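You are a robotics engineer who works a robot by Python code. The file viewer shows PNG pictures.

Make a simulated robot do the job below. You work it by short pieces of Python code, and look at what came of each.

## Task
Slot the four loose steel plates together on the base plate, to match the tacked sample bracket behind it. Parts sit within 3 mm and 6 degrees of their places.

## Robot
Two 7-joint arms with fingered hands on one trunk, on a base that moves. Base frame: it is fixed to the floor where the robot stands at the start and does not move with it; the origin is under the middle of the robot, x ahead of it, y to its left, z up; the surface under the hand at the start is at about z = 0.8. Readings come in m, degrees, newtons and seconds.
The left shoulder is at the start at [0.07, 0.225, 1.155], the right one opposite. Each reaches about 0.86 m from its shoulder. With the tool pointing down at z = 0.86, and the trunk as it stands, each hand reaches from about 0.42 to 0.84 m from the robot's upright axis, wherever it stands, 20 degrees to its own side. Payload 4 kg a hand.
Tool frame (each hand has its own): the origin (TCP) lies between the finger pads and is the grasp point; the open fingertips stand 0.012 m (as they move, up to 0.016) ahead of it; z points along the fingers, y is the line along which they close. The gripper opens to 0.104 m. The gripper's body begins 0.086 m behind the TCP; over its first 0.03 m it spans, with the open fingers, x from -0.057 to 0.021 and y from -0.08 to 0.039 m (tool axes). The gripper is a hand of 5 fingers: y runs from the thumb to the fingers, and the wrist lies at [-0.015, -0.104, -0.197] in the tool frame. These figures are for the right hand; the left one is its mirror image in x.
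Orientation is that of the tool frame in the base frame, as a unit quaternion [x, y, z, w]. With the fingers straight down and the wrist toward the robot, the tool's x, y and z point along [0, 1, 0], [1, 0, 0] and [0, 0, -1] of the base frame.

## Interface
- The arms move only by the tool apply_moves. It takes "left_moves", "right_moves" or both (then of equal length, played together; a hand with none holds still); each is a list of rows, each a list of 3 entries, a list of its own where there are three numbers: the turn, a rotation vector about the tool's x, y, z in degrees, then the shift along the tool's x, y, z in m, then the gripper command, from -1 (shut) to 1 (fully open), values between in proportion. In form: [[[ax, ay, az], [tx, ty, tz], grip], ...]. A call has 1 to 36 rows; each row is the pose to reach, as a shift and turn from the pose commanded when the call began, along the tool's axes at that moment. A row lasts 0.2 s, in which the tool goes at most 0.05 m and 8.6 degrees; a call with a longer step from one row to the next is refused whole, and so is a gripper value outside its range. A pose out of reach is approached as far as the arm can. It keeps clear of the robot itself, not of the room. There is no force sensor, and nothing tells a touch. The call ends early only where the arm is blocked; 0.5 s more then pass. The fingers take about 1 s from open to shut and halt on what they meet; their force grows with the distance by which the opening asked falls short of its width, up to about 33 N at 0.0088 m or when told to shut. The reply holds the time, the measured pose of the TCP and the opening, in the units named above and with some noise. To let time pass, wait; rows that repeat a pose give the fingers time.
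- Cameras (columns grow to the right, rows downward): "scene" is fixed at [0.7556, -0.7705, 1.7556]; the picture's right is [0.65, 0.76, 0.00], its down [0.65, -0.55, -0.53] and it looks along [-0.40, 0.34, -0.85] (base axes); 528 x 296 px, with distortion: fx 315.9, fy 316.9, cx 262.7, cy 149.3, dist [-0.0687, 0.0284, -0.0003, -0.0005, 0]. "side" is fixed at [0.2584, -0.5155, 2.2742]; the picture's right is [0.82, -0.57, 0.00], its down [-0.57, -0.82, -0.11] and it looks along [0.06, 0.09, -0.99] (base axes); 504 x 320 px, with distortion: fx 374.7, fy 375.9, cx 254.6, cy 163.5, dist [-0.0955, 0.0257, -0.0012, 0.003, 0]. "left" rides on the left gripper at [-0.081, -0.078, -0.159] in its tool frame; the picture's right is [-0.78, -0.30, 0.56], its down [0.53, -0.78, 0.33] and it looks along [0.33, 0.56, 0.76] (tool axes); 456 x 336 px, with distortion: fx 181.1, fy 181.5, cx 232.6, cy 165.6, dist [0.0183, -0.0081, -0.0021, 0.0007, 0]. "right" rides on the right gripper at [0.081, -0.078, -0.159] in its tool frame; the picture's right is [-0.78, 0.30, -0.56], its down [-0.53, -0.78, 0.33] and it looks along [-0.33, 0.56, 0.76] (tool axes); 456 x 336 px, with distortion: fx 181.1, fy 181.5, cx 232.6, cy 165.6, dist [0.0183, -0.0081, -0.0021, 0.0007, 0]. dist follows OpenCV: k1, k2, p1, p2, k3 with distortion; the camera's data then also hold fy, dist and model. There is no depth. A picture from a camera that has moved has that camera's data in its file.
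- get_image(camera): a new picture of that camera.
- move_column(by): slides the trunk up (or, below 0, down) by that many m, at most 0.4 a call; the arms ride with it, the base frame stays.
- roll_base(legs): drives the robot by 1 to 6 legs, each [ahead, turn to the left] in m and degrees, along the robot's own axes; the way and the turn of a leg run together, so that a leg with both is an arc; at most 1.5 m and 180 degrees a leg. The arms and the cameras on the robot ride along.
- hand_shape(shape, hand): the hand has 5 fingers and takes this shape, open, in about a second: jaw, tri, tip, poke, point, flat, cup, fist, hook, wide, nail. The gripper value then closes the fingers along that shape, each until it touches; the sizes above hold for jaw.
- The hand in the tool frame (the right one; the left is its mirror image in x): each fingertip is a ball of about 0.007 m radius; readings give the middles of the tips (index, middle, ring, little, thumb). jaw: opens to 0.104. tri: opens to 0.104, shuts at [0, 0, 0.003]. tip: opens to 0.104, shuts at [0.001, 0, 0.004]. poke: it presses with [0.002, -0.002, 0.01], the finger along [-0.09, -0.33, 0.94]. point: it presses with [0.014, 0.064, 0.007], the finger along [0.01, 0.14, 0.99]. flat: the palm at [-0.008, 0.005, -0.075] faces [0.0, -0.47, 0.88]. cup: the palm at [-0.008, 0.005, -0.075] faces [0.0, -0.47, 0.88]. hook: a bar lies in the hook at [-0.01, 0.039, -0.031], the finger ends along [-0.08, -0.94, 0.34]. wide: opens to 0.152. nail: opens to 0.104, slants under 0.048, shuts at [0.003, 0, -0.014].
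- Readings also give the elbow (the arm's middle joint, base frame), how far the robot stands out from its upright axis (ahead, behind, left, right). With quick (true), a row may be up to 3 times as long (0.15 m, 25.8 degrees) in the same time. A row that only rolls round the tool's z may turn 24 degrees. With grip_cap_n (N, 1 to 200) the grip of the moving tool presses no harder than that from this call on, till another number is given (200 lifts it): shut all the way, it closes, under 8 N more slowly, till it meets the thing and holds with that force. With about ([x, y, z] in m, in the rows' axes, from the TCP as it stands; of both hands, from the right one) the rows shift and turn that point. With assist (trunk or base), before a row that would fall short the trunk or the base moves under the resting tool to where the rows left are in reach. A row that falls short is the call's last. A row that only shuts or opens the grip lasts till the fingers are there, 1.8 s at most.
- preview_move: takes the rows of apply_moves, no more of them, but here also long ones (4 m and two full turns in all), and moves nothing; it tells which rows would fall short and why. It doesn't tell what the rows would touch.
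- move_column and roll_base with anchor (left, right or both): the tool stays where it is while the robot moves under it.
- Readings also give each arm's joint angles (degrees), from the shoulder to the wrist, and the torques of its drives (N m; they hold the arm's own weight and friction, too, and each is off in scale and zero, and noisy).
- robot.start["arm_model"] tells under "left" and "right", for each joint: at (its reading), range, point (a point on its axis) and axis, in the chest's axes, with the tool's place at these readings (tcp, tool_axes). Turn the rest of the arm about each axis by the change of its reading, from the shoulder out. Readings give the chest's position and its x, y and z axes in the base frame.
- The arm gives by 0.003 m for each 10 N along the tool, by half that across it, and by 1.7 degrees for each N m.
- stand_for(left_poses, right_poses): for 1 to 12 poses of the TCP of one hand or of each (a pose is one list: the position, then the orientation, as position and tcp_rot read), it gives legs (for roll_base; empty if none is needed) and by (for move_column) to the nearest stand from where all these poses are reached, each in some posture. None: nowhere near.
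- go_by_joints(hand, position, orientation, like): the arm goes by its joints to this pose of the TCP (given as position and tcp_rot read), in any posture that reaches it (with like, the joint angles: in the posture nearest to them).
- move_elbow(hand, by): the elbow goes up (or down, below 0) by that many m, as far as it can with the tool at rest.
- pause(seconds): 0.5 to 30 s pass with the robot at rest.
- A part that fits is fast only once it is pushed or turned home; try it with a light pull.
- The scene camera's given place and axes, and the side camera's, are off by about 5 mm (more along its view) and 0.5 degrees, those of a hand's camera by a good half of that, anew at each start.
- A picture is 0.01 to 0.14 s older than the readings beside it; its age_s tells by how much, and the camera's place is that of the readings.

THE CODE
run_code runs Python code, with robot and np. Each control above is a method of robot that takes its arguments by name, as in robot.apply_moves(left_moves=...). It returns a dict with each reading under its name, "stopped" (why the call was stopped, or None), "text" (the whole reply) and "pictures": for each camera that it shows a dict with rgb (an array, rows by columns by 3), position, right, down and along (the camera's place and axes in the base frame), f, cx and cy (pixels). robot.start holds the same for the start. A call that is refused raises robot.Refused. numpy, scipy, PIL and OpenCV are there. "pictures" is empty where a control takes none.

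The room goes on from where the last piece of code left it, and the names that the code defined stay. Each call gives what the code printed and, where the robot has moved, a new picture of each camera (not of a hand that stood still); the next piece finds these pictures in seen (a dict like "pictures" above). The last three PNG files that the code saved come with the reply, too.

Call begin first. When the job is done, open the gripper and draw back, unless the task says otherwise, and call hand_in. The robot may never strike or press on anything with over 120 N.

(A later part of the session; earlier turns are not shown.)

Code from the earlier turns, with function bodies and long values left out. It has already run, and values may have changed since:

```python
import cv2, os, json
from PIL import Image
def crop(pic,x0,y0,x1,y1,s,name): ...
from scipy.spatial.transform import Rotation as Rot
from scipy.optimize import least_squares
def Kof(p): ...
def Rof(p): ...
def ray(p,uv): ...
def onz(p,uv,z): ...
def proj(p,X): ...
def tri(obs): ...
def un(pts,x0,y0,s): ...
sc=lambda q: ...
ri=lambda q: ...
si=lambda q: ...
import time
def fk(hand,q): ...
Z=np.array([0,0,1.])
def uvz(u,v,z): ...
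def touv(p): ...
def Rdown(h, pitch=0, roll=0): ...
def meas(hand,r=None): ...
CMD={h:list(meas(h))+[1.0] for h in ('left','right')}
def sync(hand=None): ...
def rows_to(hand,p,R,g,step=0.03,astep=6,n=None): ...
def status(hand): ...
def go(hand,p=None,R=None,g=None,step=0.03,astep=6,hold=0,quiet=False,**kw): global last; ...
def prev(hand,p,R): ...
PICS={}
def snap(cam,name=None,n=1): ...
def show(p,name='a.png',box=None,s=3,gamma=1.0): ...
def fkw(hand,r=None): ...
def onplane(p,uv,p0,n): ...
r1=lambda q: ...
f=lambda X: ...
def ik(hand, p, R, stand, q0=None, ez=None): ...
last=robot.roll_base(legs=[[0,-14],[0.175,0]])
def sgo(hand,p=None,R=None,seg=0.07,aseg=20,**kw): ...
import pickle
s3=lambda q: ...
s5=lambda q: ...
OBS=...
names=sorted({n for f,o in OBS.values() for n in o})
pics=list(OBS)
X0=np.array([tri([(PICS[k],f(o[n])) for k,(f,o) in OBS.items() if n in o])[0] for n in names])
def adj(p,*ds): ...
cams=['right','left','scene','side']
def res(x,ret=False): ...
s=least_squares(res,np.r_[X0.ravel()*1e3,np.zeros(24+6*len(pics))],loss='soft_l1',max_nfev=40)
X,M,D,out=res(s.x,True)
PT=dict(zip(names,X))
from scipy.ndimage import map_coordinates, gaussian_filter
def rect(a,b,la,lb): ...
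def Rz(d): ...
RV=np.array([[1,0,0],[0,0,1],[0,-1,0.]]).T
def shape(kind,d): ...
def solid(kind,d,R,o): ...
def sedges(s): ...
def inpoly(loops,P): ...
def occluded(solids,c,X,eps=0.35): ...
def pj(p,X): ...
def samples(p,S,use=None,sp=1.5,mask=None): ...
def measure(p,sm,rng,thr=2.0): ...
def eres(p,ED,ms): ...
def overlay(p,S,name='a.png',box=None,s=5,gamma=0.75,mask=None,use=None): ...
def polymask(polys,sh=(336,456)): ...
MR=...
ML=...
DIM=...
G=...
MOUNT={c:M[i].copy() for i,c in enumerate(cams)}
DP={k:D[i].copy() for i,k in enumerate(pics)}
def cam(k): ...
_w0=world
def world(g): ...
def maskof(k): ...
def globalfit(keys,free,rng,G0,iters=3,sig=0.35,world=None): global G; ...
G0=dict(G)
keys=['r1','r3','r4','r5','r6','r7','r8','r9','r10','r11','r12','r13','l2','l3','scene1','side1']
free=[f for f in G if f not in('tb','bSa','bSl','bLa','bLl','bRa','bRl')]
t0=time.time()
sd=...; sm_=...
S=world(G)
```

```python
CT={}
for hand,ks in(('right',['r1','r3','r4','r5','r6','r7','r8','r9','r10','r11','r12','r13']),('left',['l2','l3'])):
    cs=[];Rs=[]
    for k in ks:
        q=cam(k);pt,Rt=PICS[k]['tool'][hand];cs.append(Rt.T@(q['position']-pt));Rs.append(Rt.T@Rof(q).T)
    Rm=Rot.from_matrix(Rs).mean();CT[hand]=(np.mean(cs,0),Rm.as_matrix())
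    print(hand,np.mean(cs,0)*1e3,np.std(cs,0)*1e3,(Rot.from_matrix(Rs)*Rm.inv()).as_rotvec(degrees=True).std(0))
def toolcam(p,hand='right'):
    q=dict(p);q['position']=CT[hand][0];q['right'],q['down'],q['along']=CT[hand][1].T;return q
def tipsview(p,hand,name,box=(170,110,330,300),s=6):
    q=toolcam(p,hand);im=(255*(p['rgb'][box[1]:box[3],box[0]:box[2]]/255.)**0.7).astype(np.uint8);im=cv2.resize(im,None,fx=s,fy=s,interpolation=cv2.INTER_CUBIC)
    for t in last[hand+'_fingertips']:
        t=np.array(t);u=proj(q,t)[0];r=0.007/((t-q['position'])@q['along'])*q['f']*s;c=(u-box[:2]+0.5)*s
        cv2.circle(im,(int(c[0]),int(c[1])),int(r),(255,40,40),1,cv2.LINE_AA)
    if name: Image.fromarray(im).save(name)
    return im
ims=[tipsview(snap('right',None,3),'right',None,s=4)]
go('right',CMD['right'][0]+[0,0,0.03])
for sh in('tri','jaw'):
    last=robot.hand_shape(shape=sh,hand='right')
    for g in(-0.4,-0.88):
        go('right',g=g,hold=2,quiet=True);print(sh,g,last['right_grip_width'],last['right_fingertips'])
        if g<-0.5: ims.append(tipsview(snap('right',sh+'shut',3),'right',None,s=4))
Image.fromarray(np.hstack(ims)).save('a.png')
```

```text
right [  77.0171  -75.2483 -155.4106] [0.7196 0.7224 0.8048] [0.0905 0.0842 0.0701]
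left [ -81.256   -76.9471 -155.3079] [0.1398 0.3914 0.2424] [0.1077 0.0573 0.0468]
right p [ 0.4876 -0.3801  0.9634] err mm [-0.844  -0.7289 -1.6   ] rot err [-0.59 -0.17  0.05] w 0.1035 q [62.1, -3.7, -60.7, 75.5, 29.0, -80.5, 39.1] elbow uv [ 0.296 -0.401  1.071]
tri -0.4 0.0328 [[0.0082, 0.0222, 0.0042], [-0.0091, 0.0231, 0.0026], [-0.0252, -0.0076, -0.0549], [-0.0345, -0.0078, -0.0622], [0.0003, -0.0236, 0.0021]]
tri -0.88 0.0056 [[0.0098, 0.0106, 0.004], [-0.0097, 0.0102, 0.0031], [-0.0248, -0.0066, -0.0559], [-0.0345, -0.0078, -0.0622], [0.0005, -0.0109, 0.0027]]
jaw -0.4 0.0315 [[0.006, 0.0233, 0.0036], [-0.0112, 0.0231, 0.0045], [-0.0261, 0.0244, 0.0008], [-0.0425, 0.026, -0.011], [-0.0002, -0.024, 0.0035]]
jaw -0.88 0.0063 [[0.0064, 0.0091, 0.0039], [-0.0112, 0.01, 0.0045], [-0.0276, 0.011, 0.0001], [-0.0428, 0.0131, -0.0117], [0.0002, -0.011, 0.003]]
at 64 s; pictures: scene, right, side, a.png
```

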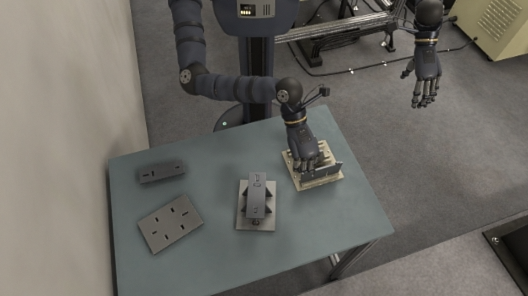

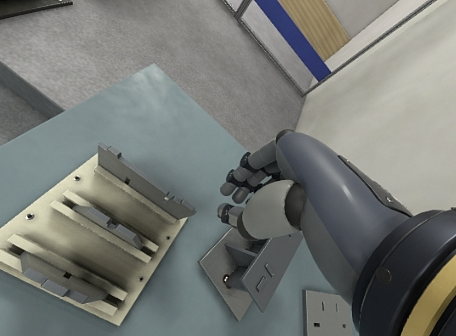

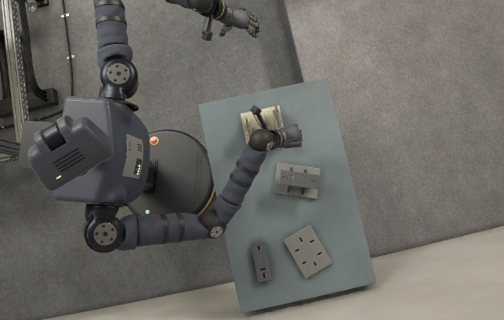

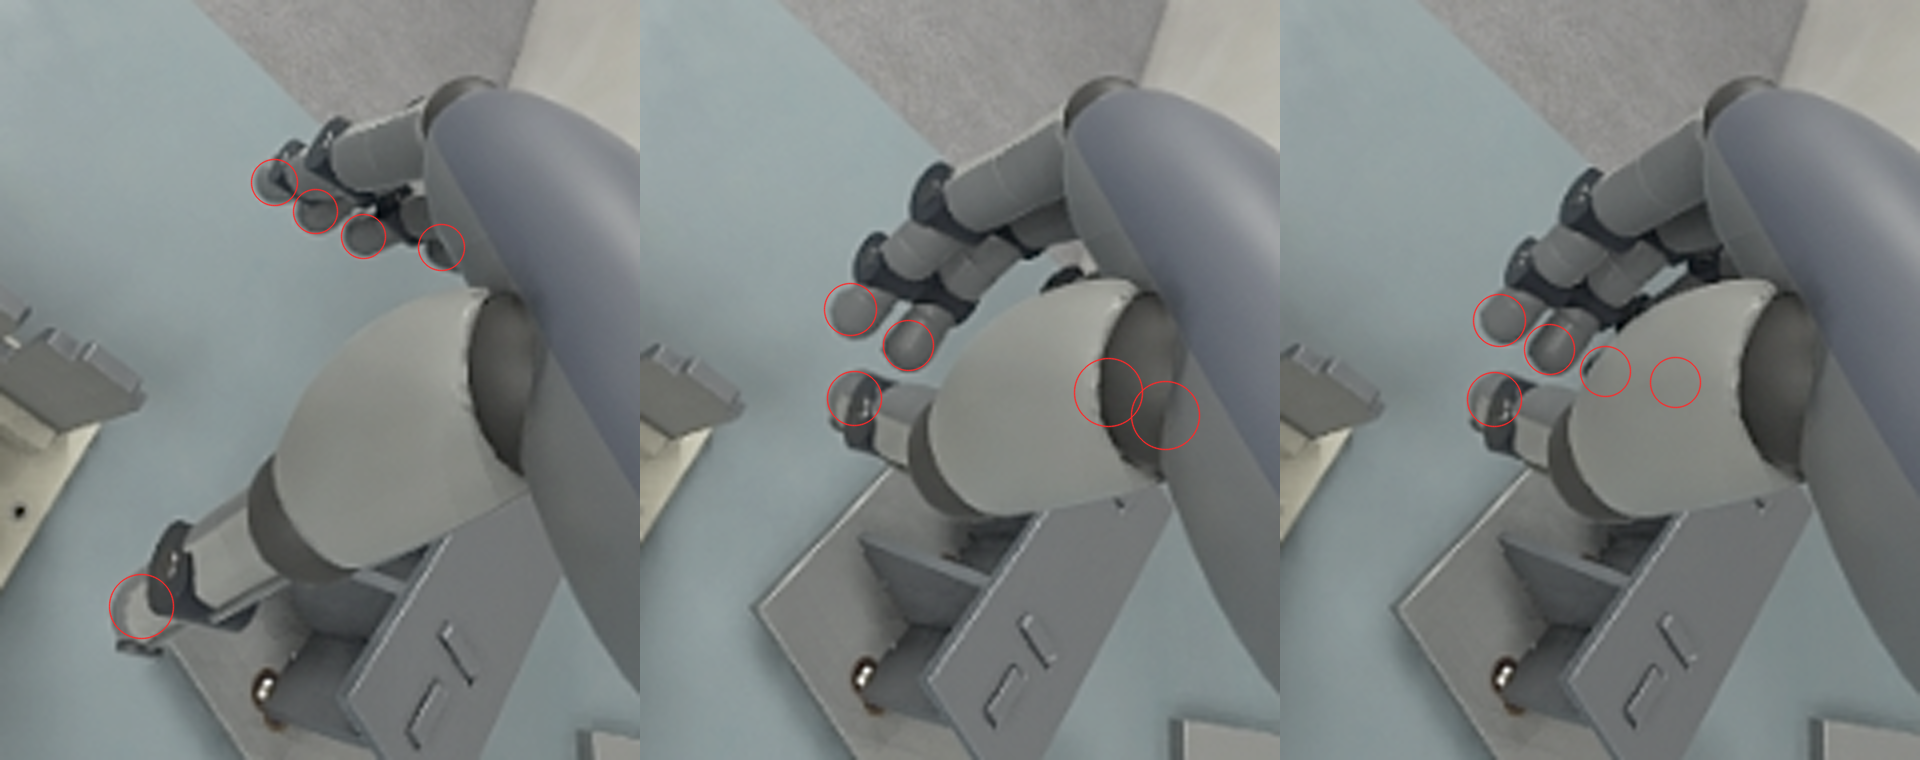

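```python
G.update(tb=8,tt=8,t=5.9,bSa=G['hSa'],bLa=52,bSl=13.5,bLl=20,bRa=34,bRl=16)
S=world(G)
def moved(s,d):
    q=dict(s);c=s['o']+s['R']@s.get('piv',np.zeros(3));dR=Rot.from_rotvec(d[3:],degrees=True).as_matrix()
    q['R']=dR@s['R'];q['o']=c+d[:3]-q['R']@s.get('piv',np.zeros(3));return q
def fit(ps,masks,S,free={},rngs=(3,2,1.5,1.2),csig=(1.0,0.1),sig=0.35,verbose=True,skip=()):
    # ps: mount-corrected pictures; free: name->(sig mm, sig deg); returns adjusted pictures, solids
    fr=list(free);nf=len(fr);N=6*nf+6*len(ps);x=np.zeros(N)
    cs=[csig if p['cam'] in('left','right') else (0.05,0.005) for p in ps]
    sg=np.concatenate([np.repeat(free[k],3) if len(free[k])==2 else free[k] for k in fr]+[np.repeat(c,3) for c in cs]).astype(float)
    def st(x):
        S2=dict(S)
        for i,k in enumerate(fr): S2[k]=moved(S[k],x[6*i:6*i+6])
        return S2,[adj(p,x[6*nf+6*i:][:6]) for i,p in enumerate(ps)]
    for rng in rngs:
        S2,qs=st(x);ms=[]
        for q,p,m in zip(qs,ps,masks):
            sm=samples(q,S2,mask=m);mm=measure(q,sm,rng) if sm else [];ms.append([a for a in mm if a['k'] not in skip])
            if '_f' in q: p['_f']=q['_f']
        W=np.concatenate([m['w'] for mm in ms for m in mm]);used={m['k'] for mm in ms for m in mm}
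        ED0={k:sedges(S[k]) for k in used}
        def f(x):
            S2,qs=st(x);ED=dict(ED0);ED.update({k:sedges(S2[k]) for k in fr});return np.concatenate([eres(q,ED,mm) for q,mm in zip(qs,ms)])
        for it in range(3):
            r=f(x);J=np.array([(f(x+0.01*np.eye(N)[j])-r)/0.01 for j in range(N)]).T
            s_=max(sig,rng/4) ;w=W**2/(1+(r/s_)**2)/sig**2/6
            A=J.T@(J*w[:,None])+np.diag(1/sg**2);x=x-np.linalg.solve(A,J.T@(w*r)+x/sg**2)
    S2,qs=st(x);sd=np.sqrt(np.diag(np.linalg.inv(A)))
    if verbose:
        r=f(x);lab=np.concatenate([[m['k']+':'+p['cam'][:2]]*len(m['w']) for p,mm in zip(ps,ms) for m in mm])
        print('res',{str(l):(int((lab==l).sum()),round(float(np.median(np.abs(r[lab==l]))),2)) for l in np.unique(lab) if not l.startswith('rail')})
        for i,k in enumerate(fr): print(' ',k,'moved',x[6*i:6*i+6].round(2),'sd',sd[6*i:6*i+6].round(2))
        for i,p in enumerate(ps):
            if p['cam'] in('left','right'): print(' ',p['cam'],'cam',x[6*nf+6*i:][:6].round(2),'sd',sd[6*nf+6*i:][:6].round(2))
    return qs,S2
def look(c,name=None,n=3):
    p=snap(c,name,n);return adj(p,MOUNT[c])
def tcp_of(q,hand='right'):
    R=Rof(q).T@CT[hand][1].T;return q['position']-R@CT[hand][0],R
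# hand mask for any jaw/tri opening: body + fingers swept to the read tips
def handmask(hand='right',r=None):
    r=r or last;q=toolcam(PICS['r13' if hand=='right' else 'l3'],hand)
    m=polymask([[(274,132),(290,125),(320,137),(345,155),(412,205),(456,205),(456,336),(346,336),(345,310),(318,275),(298,238),(280,180)]]).astype(np.uint8)
    if hand=='left': return ML
    tips=np.array(r[hand+'_fingertips']);u=proj(q,tips);I=lambda a:tuple(int(round(b)) for b in a)
    for i in range(4):
        if tips[i,2]<-0.04: continue
        k=u[i]+np.array([10,-13])*np.clip(1.3-tips[i,1]/0.045,0.3,1)
        cv2.line(m,I(u[i]),I(k),1,19);cv2.line(m,I(k),(283+6*i,145+10*i),1,24)
    cv2.circle(m,I(u[4]),11,1,-1);cv2.line(m,I(u[4]+[2,3]),I(u[4]*0.6+np.array([290,207])*0.4+[0,3]),1,24)
    a=u[4]*0.66+np.array([290,207])*0.34+[0,3]
    cv2.fillPoly(m,[cv2.convexHull(np.array([a+[-7,-12],a+[-5,15],a+[12,22],(262,186),(285,176),(305,200),(302,238),(275,245)],np.int32))],1)
    return m>0
def servo(p,R,n=3,tol=0.0005,hand='right',S_=None):
    for i in range(n):
        q=look(hand);(q,),_=fit([q],[handmask(hand)],S_ or S,verbose=False)
        pe,Re=tcp_of(q,hand);e=p-pe;er=Rot.from_matrix(R@Re.T).as_rotvec(degrees=True);print('servo err',(e*1e3).round(2),er.round(2))
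        if (np.linalg.norm(e)<tol and np.linalg.norm(er)<0.3) or i==n-1: break
        go(hand,CMD[hand][0]+e,Rot.from_rotvec(er,degrees=True).as_matrix()@CMD[hand][1],hold=2,quiet=True)
    return q
def partpt(s,a,b,c=0): return (s['o']+s['R']@np.array([a,b,c]))*1e-3
go('right',g=-0.4,quiet=True)
Rg=Rdown(G['byaw']-90); pg=partpt(S['ribB'],5.5,G['H']-13)
print(pg, S['ribB']['R'][:,0],Rg[:,0])
sgo('right',pg+[0,0,0.05],Rg)
q=servo(pg+[0,0,0.05],Rg)
overlay(q,S,'a.png',(80,110,330,336),5,mask=handmask())
```

```text
[ 0.4587 -0.2854  0.8719] [ 0.3881  0.9216 -0.0017] [0.3881 0.9216 0.    ]
right p [ 0.4591 -0.283   0.9205] err mm [ 0.4432  2.4459 -1.4482] rot err [-0.29 -0.19 -0.32] w 0.0302 q [70.6, -7.3, -86.0, 80.7, 34.4, -81.3, 72.8] elbow uv [ 0.314 -0.378  1.107]
servo err [ 0.6  -1.24  0.7 ] [0.37 0.11 0.29]
servo err [0.46 0.95 0.03] [-0.06 -0.29 -0.26]
servo err [-1.12 -0.41 -0.83] [-0.4   0.01 -0.24]
at 68 s; pictures: scene, right, side, a.png
```

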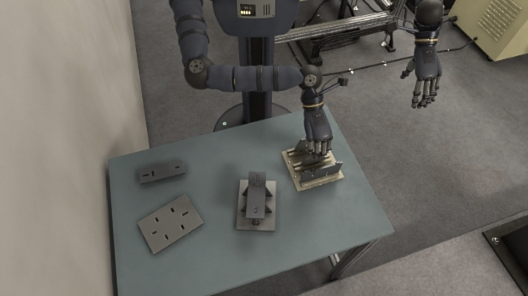

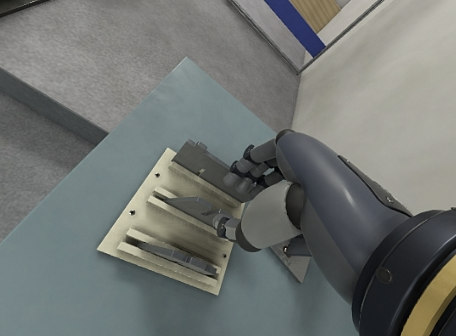

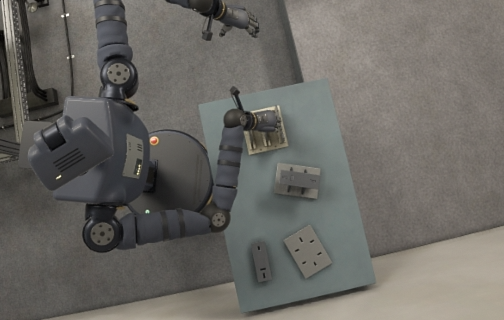

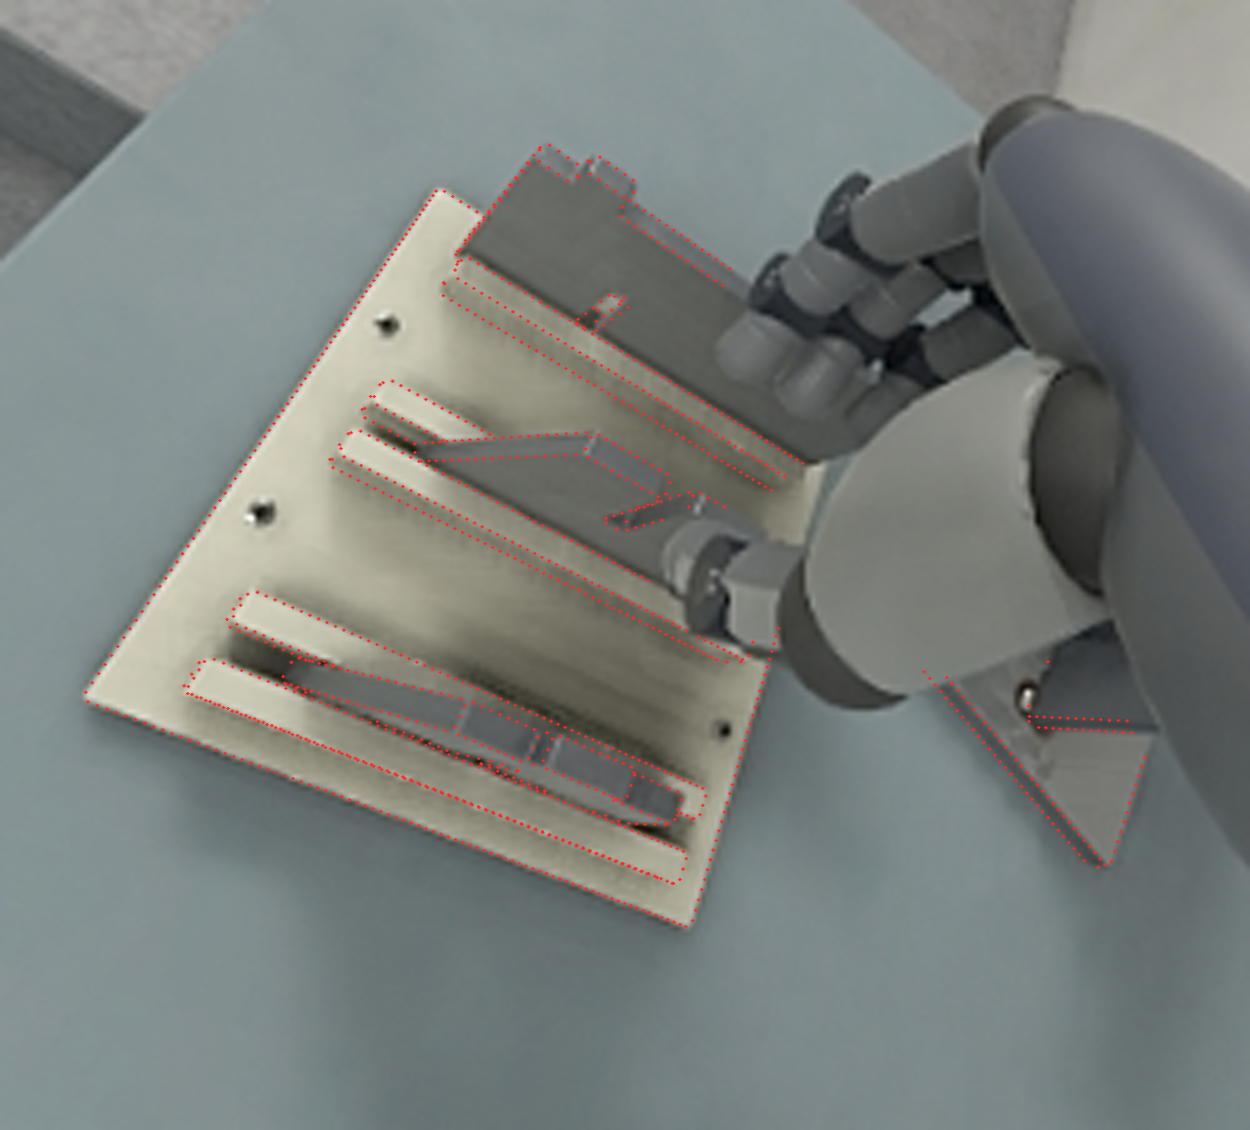

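```python
def est(hand='right'):
    q=look(hand,n=2);(q,),_=fit([q],[handmask(hand)],S,verbose=False,csig=(1.5,0.2));return tcp_of(q,hand)
p0=CMD['right'][0].copy()
for d in [None,(0,0,0),(0,0,0),(0.5,0,0),(1,0,0),(1.5,0,0),(2,0,0),(1,0,0),(0,0,0),(0,1,0),(0,2,0),(0,0,0),(0,0,-1),(0,0,-2),(0,0,-4),'pause']:
    if d=='pause': last=robot.pause(seconds=1.5)
    elif d is not None: go('right',p0+np.array(d)*1e-3,hold=1,quiet=True)
    pe,Re=est();pm,Rm=meas('right')
    print(d,'vis-cmd',((pe-CMD['right'][0])*1e3).round(2),'read-cmd',((pm-CMD['right'][0])*1e3).round(2),'rot',Rot.from_matrix(Re@CMD['right'][1].T).as_rotvec(degrees=True).round(2),Rot.from_matrix(Rm@CMD['right'][1].T).as_rotvec(degrees=True).round(2),last['right_joint angles'])
```

```text
None vis-cmd [-0.02  0.66  0.12] read-cmd [-1.12  2.14  0.42] rot [0.11 0.11 0.22] [0.17 0.08 0.21] [70.5, -7.1, -85.4, 80.4, 35.0, -80.6, 71.9]
(0, 0, 0) vis-cmd [0.11 0.71 0.01] read-cmd [-1.02  2.24  0.32] rot [0.11 0.11 0.22] [0.17 0.08 0.21] [70.5, -7.1, -85.4, 80.4, 35.0, -80.6, 71.9]
(0, 0, 0) vis-cmd [0.1  0.73 0.04] read-cmd [-1.02  2.24  0.32] rot [0.11 0.11 0.23] [0.17 0.08 0.21] [70.5, -7.1, -85.4, 80.4, 35.0, -80.6, 71.9]
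(0.5, 0, 0) vis-cmd [-0.01  0.79 -0.15] read-cmd [-1.12  2.24  0.12] rot [0.1  0.12 0.22] [0.17 0.08 0.21] [70.5, -7.2, -85.4, 80.2, 35.0, -80.5, 71.8]
(1, 0, 0) vis-cmd [ 0.65  0.2  -0.61] read-cmd [ 0.78  1.24 -0.58] rot [0.07 0.12 0.22] [0.07 0.01 0.21] [70.5, -7.3, -85.4, 79.9, 35.0, -80.3, 71.6]
(1.5, 0, 0) vis-cmd [0.43 0.43 0.36] read-cmd [ 0.18  1.94 -0.68] rot [0.1  0.09 0.23] [0.01 0.11 0.21] [70.6, -7.3, -85.3, 79.9, 35.1, -80.4, 71.6]
(2, 0, 0) vis-cmd [-0.03  0.42  0.41] read-cmd [-0.22  1.84 -0.68] rot [0.08 0.09 0.22] [0.01 0.11 0.21] [70.6, -7.3, -85.3, 79.9, 35.1, -80.4, 71.6]
(1, 0, 0) vis-cmd [ 0.62 -0.2   0.27] read-cmd [ 0.78 -0.16 -0.38] rot [0.09 0.09 0.23] [0.01 0.11 0.21] [70.6, -7.2, -85.3, 80.0, 35.1, -80.4, 71.6]
(0, 0, 0) vis-cmd [-0.07 -0.67  0.95] read-cmd [-0.12  0.74  0.22] rot [0.11 0.12 0.23] [0.01 0.11 0.21] [70.6, -6.9, -85.3, 80.5, 35.1, -80.7, 71.7]
(0, 1, 0) vis-cmd [-0.29 -1.03  0.68] read-cmd [ 0.58 -0.06  1.12] rot [0.13 0.1  0.22] [0.01 0.11 0.21] [70.5, -7.0, -85.3, 80.6, 35.0, -80.7, 71.8]
(0, 2, 0) vis-cmd [-0.19 -0.33  0.35] read-cmd [-0.62  0.54  0.32] rot [0.1  0.11 0.21] [0.01 0.11 0.21] [70.5, -7.2, -85.3, 80.5, 34.9, -80.8, 71.9]
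(0, 0, 0) vis-cmd [ 0.31 -0.31  1.06] read-cmd [-1.32 -0.16  1.22] rot [0.13 0.08 0.25] [0.07 0.01 0.21] [70.6, -7.0, -85.2, 80.4, 35.0, -80.7, 71.7]
(0, 0, -1) vis-cmd [ 0.66 -0.23  0.88] read-cmd [1.18 1.34 0.22] rot [0.06 0.11 0.22] [0.07 0.01 0.21] [70.5, -7.1, -85.3, 80.3, 34.9, -80.5, 71.7]
(0, 0, -2) vis-cmd [0.52 0.16 0.01] read-cmd [ 1.38 -0.06 -0.78] rot [0.1  0.06 0.23] [0.07 0.01 0.21] [70.3, -7.1, -85.4, 80.1, 34.8, -80.4, 71.7]
(0, 0, -4) vis-cmd [-0.36  0.31 -0.17] read-cmd [-0.12  1.14 -0.88] rot [0.07 0.07 0.21] [0.07 0.01 0.21] [70.0, -7.1, -85.6, 80.2, 34.5, -80.3, 71.9]
pause vis-cmd [-0.19  0.64 -0.2 ] read-cmd [-0.02  1.44 -0.88] rot [0.08 0.08 0.22] [0.07 0.01 0.21] [70.0, -7.1, -85.6, 80.2, 34.5, -80.3, 71.9]
at 78 s; pictures: scene, right, side
```

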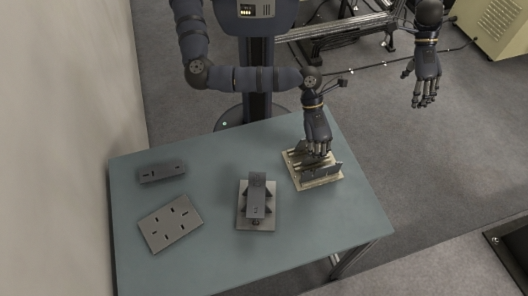

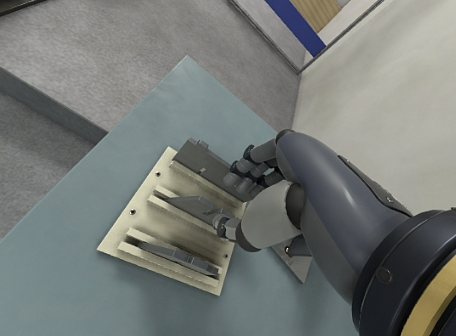

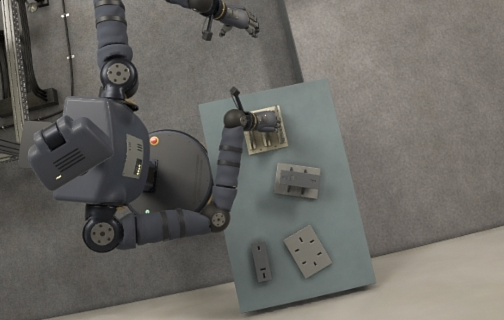

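```python
go('right',pg+[0,0,0.02],Rg,step=0.012,quiet=True)
go('right',pg,Rg,step=0.008,hold=1)
q=servo(pg,Rg,n=3,tol=0.0009)
overlay(q,S,'a.png',(80,110,330,336),5,mask=handmask())
```

```text
right p [ 0.4603 -0.2836  0.8724] err mm [1.6432 1.8459 0.4518] rot err [-0.32  0.06  0.09] w 0.0302 q [66.7, -7.7, -89.5, 76.8, 31.2, -76.1, 73.4] elbow uv [ 0.305 -0.374  1.088]
servo err [-0.57 -0.81 -0.91] [ 0.43 -0.09 -0.13]
servo err [-0.38  0.69 -0.08] [-0.04  0.27  0.34]
servo err [ 0.34 -0.23  0.12] [-0.29 -0.15 -0.15]
at 81 s; pictures: scene, right, side, a.png
```

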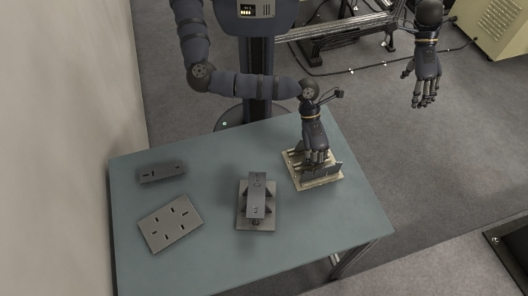

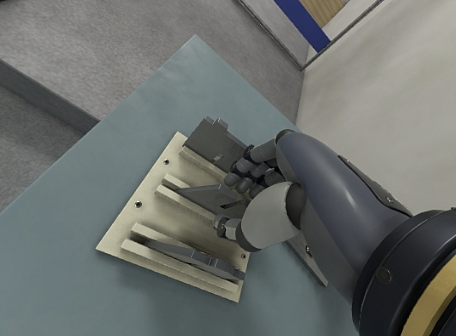

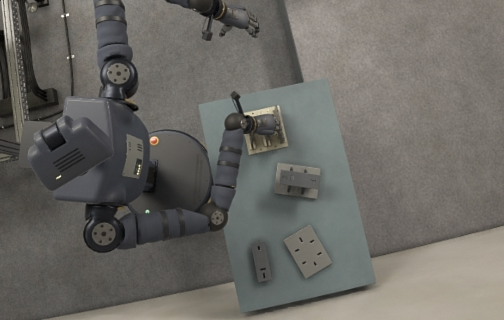

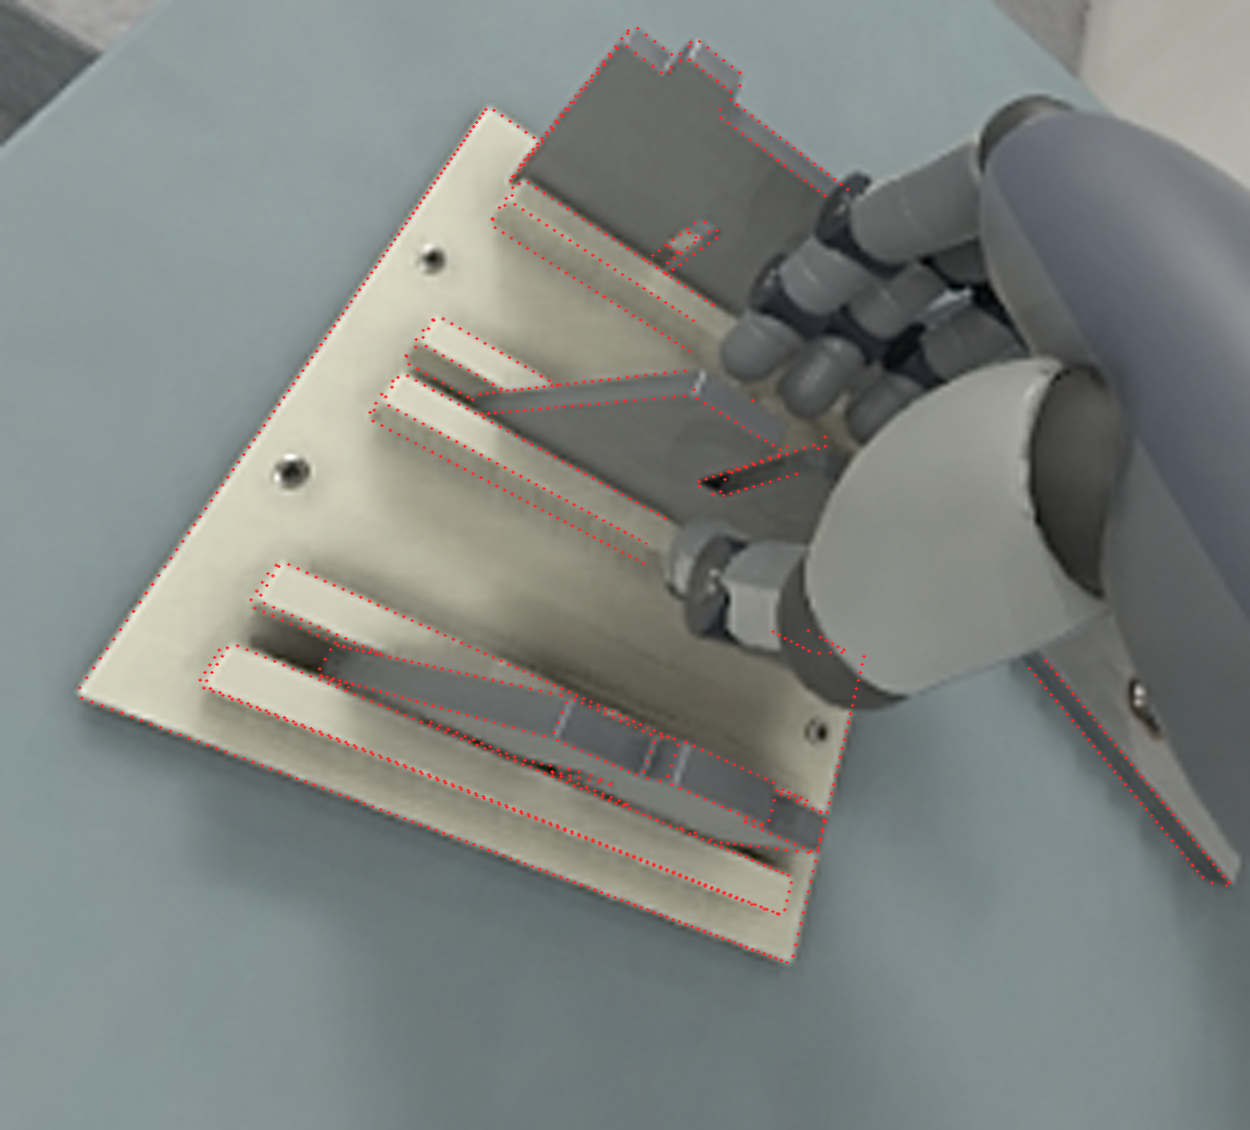

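```python
go('right',g=-0.75,hold=1,quiet=True)
go('right',g=-1,hold=3,grip_cap_n=25)
print(last['right_fingertips'])
S['ribB']['piv']=np.array([5.5,55,0])
q=look('right');(q,),S1=fit([q],[handmask()],S,{'ribB':(1.5,3)})
overlay(q,S1,'a.png',(130,140,290,260),8,mask=handmask())
def inhand(q,s):
    pe,Re=tcp_of(q);return dict(s,R=Re.T@s['R'],o=Re.T@(s['o']-pe*1e3))
def outhand(h,pe,Re): return dict(h,R=Re@h['R'],o=Re@h['o']+pe*1e3)
R_NOM=np.array([[1,0,0],[0,0,-1],[0,1,0.]]).T
def hinfo(h,Rn=R_NOM): print('in hand o',h['o'].round(2),'rot(tool axes)',Rot.from_matrix(h['R']@Rn.T).as_rotvec(degrees=True).round(2))
HB=inhand(q,S1['ribB']);hinfo(HB);print(HB['R'])
```

```text
right p [ 0.4589 -0.2852  0.8711] err mm [1.1981 0.3742 0.1333] rot err [-0.14 -0.16 -0.06] w 0.0002 q [66.5, -7.2, -89.2, 77.0, 31.4, -75.8, 73.3] elbow uv [ 0.305 -0.378  1.086]
[[0.0129, 0.0058, 0.0047], [-0.0119, 0.0076, 0.0026], [-0.0276, 0.0074, -0.0001], [-0.043, 0.0039, -0.0124], [0.0018, -0.0084, 0.0032]]
res {'rack:ri': (243, 0.06), 'ribA:ri': (212, 0.26), 'ribB:ri': (48, 0.14), 'sbase:ri': (77, 0.11), 'spine:ri': (141, 0.1)}
  ribB moved [-0.06  0.11 -0.09  0.08 -0.35 -0.27] sd [0.88 1.35 1.45 2.62 1.09 2.11]
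  right cam [ 1.18 -0.01  0.93  0.04  0.    0.01] sd [0.27 0.23 0.13 0.05 0.06 0.04]
in hand o [-5.09  0.29 57.  ] rot(tool axes) [-0.31 -0.06  0.45]
[[ 1.      0.001  -0.0079]
 [ 0.0079 -0.0053  1.    ]
 [ 0.001  -1.     -0.0053]]
at 85 s; pictures: scene, right, side, a.png
```

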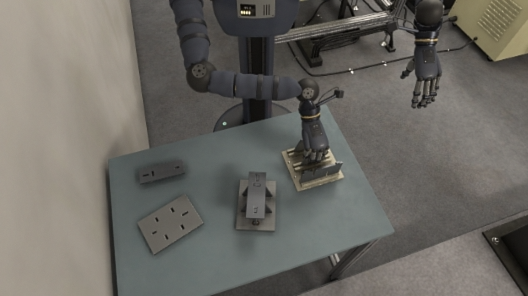

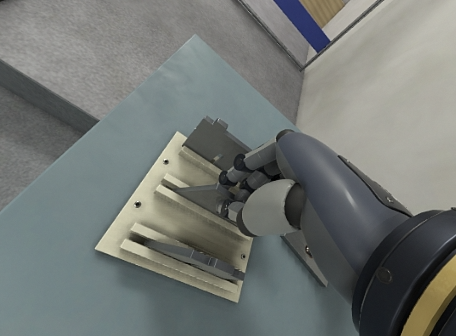

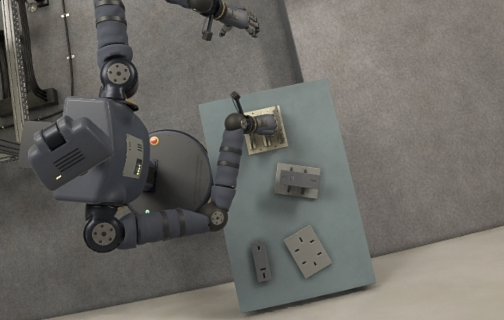

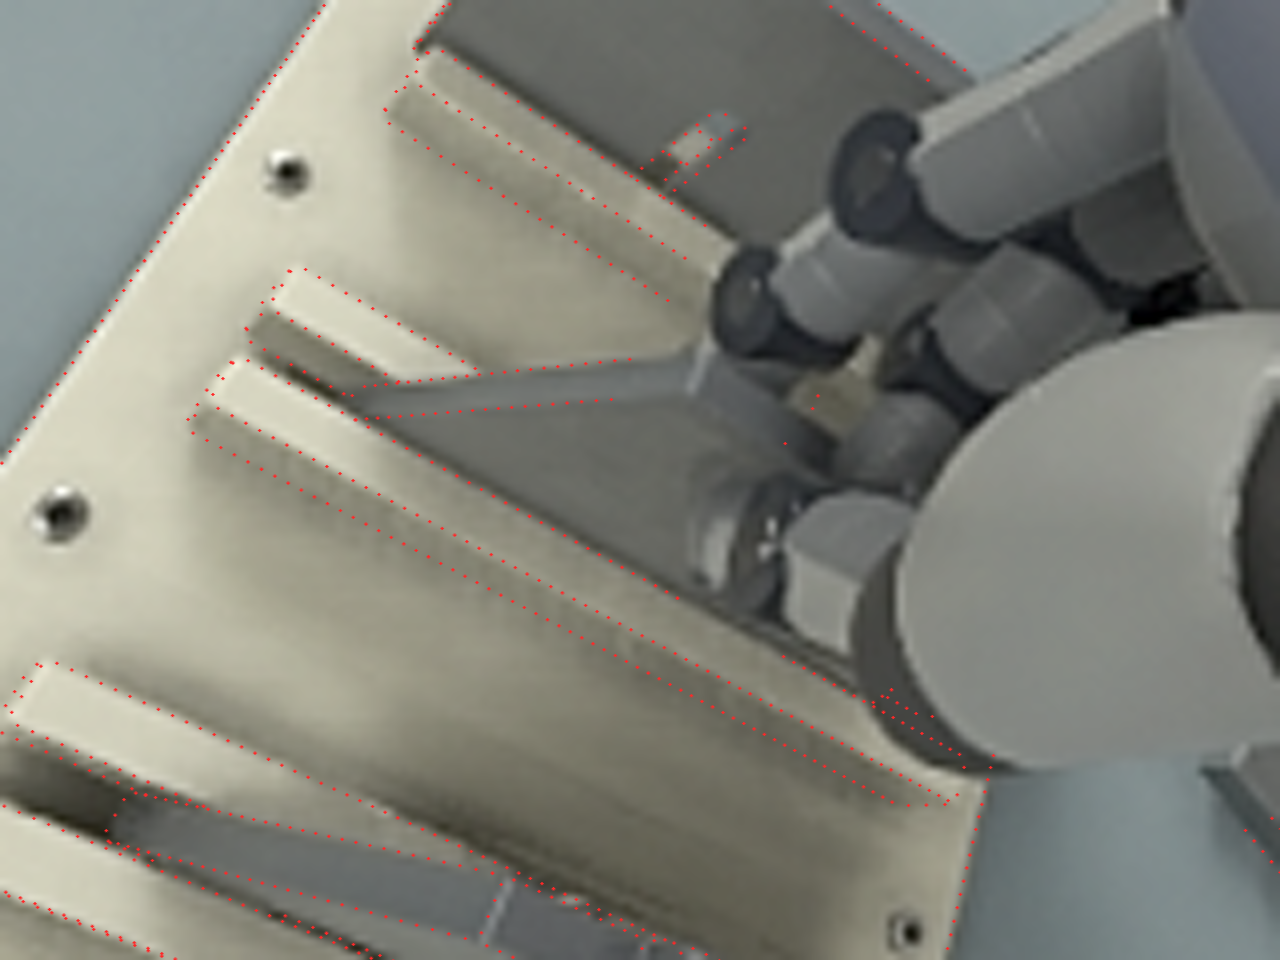

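```python
p0=CMD['right'][0].copy()
go('right',p0+[0,0,0.03],step=0.005)
print(last['right_fingertips'])
show(look('right'),'a.png',(130,140,290,260),8,0.75)
```

```text
right p [ 0.4583 -0.2845  0.9034] err mm [0.5981 1.0742 2.4333] rot err [-0.14 -0.16  0.04] w 0.0004 q [69.3, -7.0, -87.4, 79.6, 34.0, -78.8, 73.0] elbow uv [ 0.308 -0.379  1.1  ]
[[0.0072, 0.008, 0.0046], [-0.0106, 0.0074, 0.0024], [-0.0273, 0.0063, -0.0015], [-0.043, 0.0039, -0.0124], [0.0008, -0.007, 0.0028]]
at 87 s; pictures: scene, right, side, a.png
```

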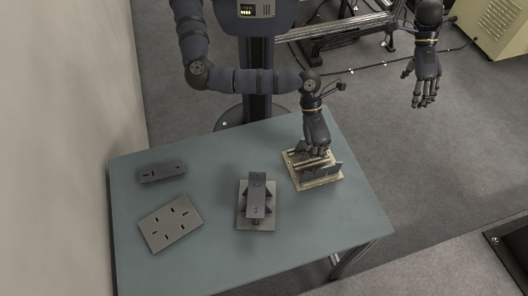

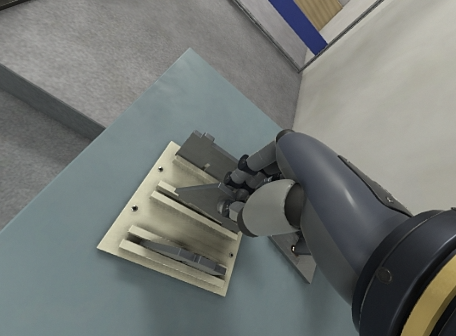

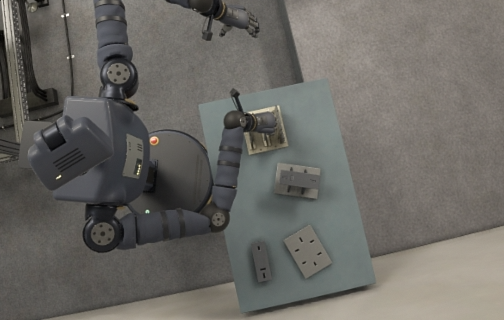

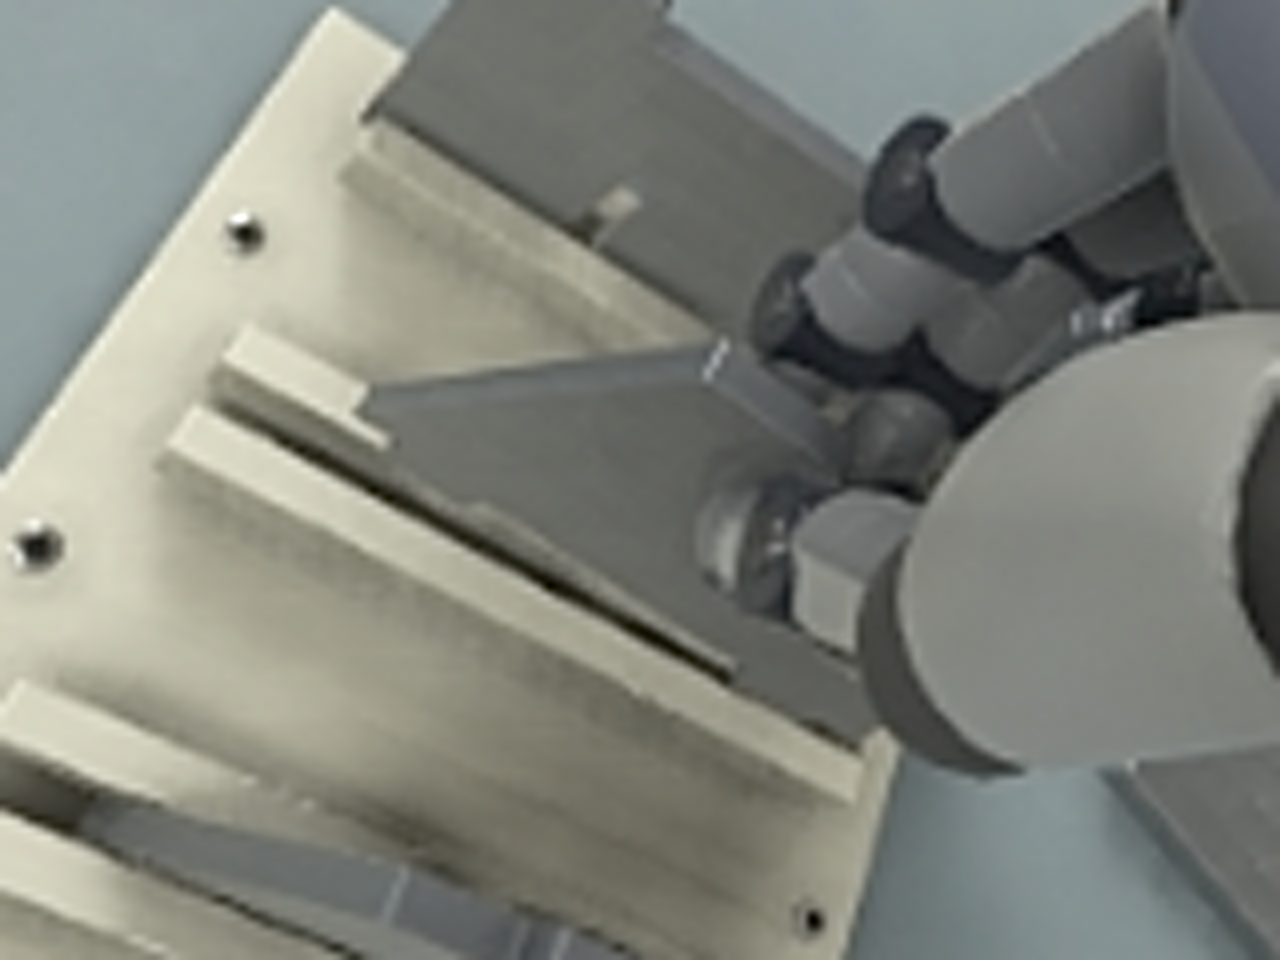

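```python
HELD={'name':'ribB','h':HB}
def track(extra=(),sigs=(2,4),rngs=(4,3,2,1.5,1.2),verbose=True,name=None,hm=None,**kw):
    global S
    q=look('right',name,3);m=handmask() if hm is None else hm
    k=HELD['name'];S[k]=outhand(HELD['h'],*tcp_of(q))
    (q,),_=fit([q],[m],S,rngs=(3,1.5),verbose=False,skip=(k,),csig=(1.2,0.15))
    S[k]=outhand(HELD['h'],*tcp_of(q))
    ps=[q];ms=[m]
    for c,mk in extra:
        l=look(c,name and name+c[0],3 if c=='left' else 6);(l,),_=fit([l],[mk],S,rngs=(3,1.5),verbose=False,skip=(k,),csig=(1.2,0.15));ps.append(l);ms.append(mk)
    qs,S=fit(ps,ms,S,{k:sigs},rngs=rngs,verbose=verbose,**kw)
    HELD['h']=inhand(qs[0],S[k]);hinfo(HELD['h'],HELD.get('Rn',R_NOM))
    return qs
qs=track()
overlay(qs[0],S,'a.png',(130,140,290,260),8,mask=handmask())
go('right',p0+[0,0,0.13],step=0.012)
print(last['right_fingertips'])
qs=track()
overlay(qs[0],S,'b.png',(130,140,290,260),8,mask=handmask(),use=['ribB'])
```

```text
res {'rack:ri': (221, 0.07), 'ribA:ri': (176, 0.29), 'ribB:ri': (102, 0.21), 'sbase:ri': (75, 0.12), 'spine:ri': (126, 0.14), 'sspine:ri': (18, 0.22)}
  ribB moved [-0.51  0.79  0.64  0.03  2.29 -3.77] sd [0.58 1.56 1.76 1.73 0.72 0.77]
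  right cam [ 0.1   0.1   0.02  0.02 -0.02  0.01] sd [0.32 0.27 0.17 0.06 0.06 0.04]
in hand o [-5.26 -2.91 56.23] rot(tool axes) [ 1.81 -0.93  4.24]
right p [ 0.4576 -0.2822  1.002 ] err mm [-0.1019  3.3742  1.0333] rot err [-0.04 -0.09  0.04] w 0.0008 q [82.9, -6.8, -85.4, 83.6, 47.1, -83.8, 74.3] elbow uv [ 0.325 -0.388  1.177]
[[0.0053, 0.0083, 0.0039], [-0.0106, 0.0074, 0.0024], [-0.0269, 0.0048, -0.0014], [-0.043, 0.0039, -0.0124], [0.0008, -0.007, 0.0028]]
res {'base:ri': (43, 0.18), 'rack:ri': (179, 0.06), 'ribA:ri': (107, 0.2), 'ribB:ri': (99, 0.12), 'sbase:ri': (85, 0.1), 'spine:ri': (85, 0.18), 'sspine:ri': (34, 0.15), 'stop:ri': (42, 0.09)}
  ribB moved [-0.28 -1.2   0.01 -1.48 -0.88 -3.93] sd [0.62 1.54 1.77 1.71 0.61 0.58]
  right cam [-0.02  0.09  0.08  0.01 -0.    0.  ] sd [0.45 0.4  0.29 0.06 0.06 0.05]
in hand o [-7.28 -1.83 56.04] rot(tool axes) [ 0.41 -1.84  8.2 ]
at 89 s; pictures: scene, right, side, a.png, b.png
```

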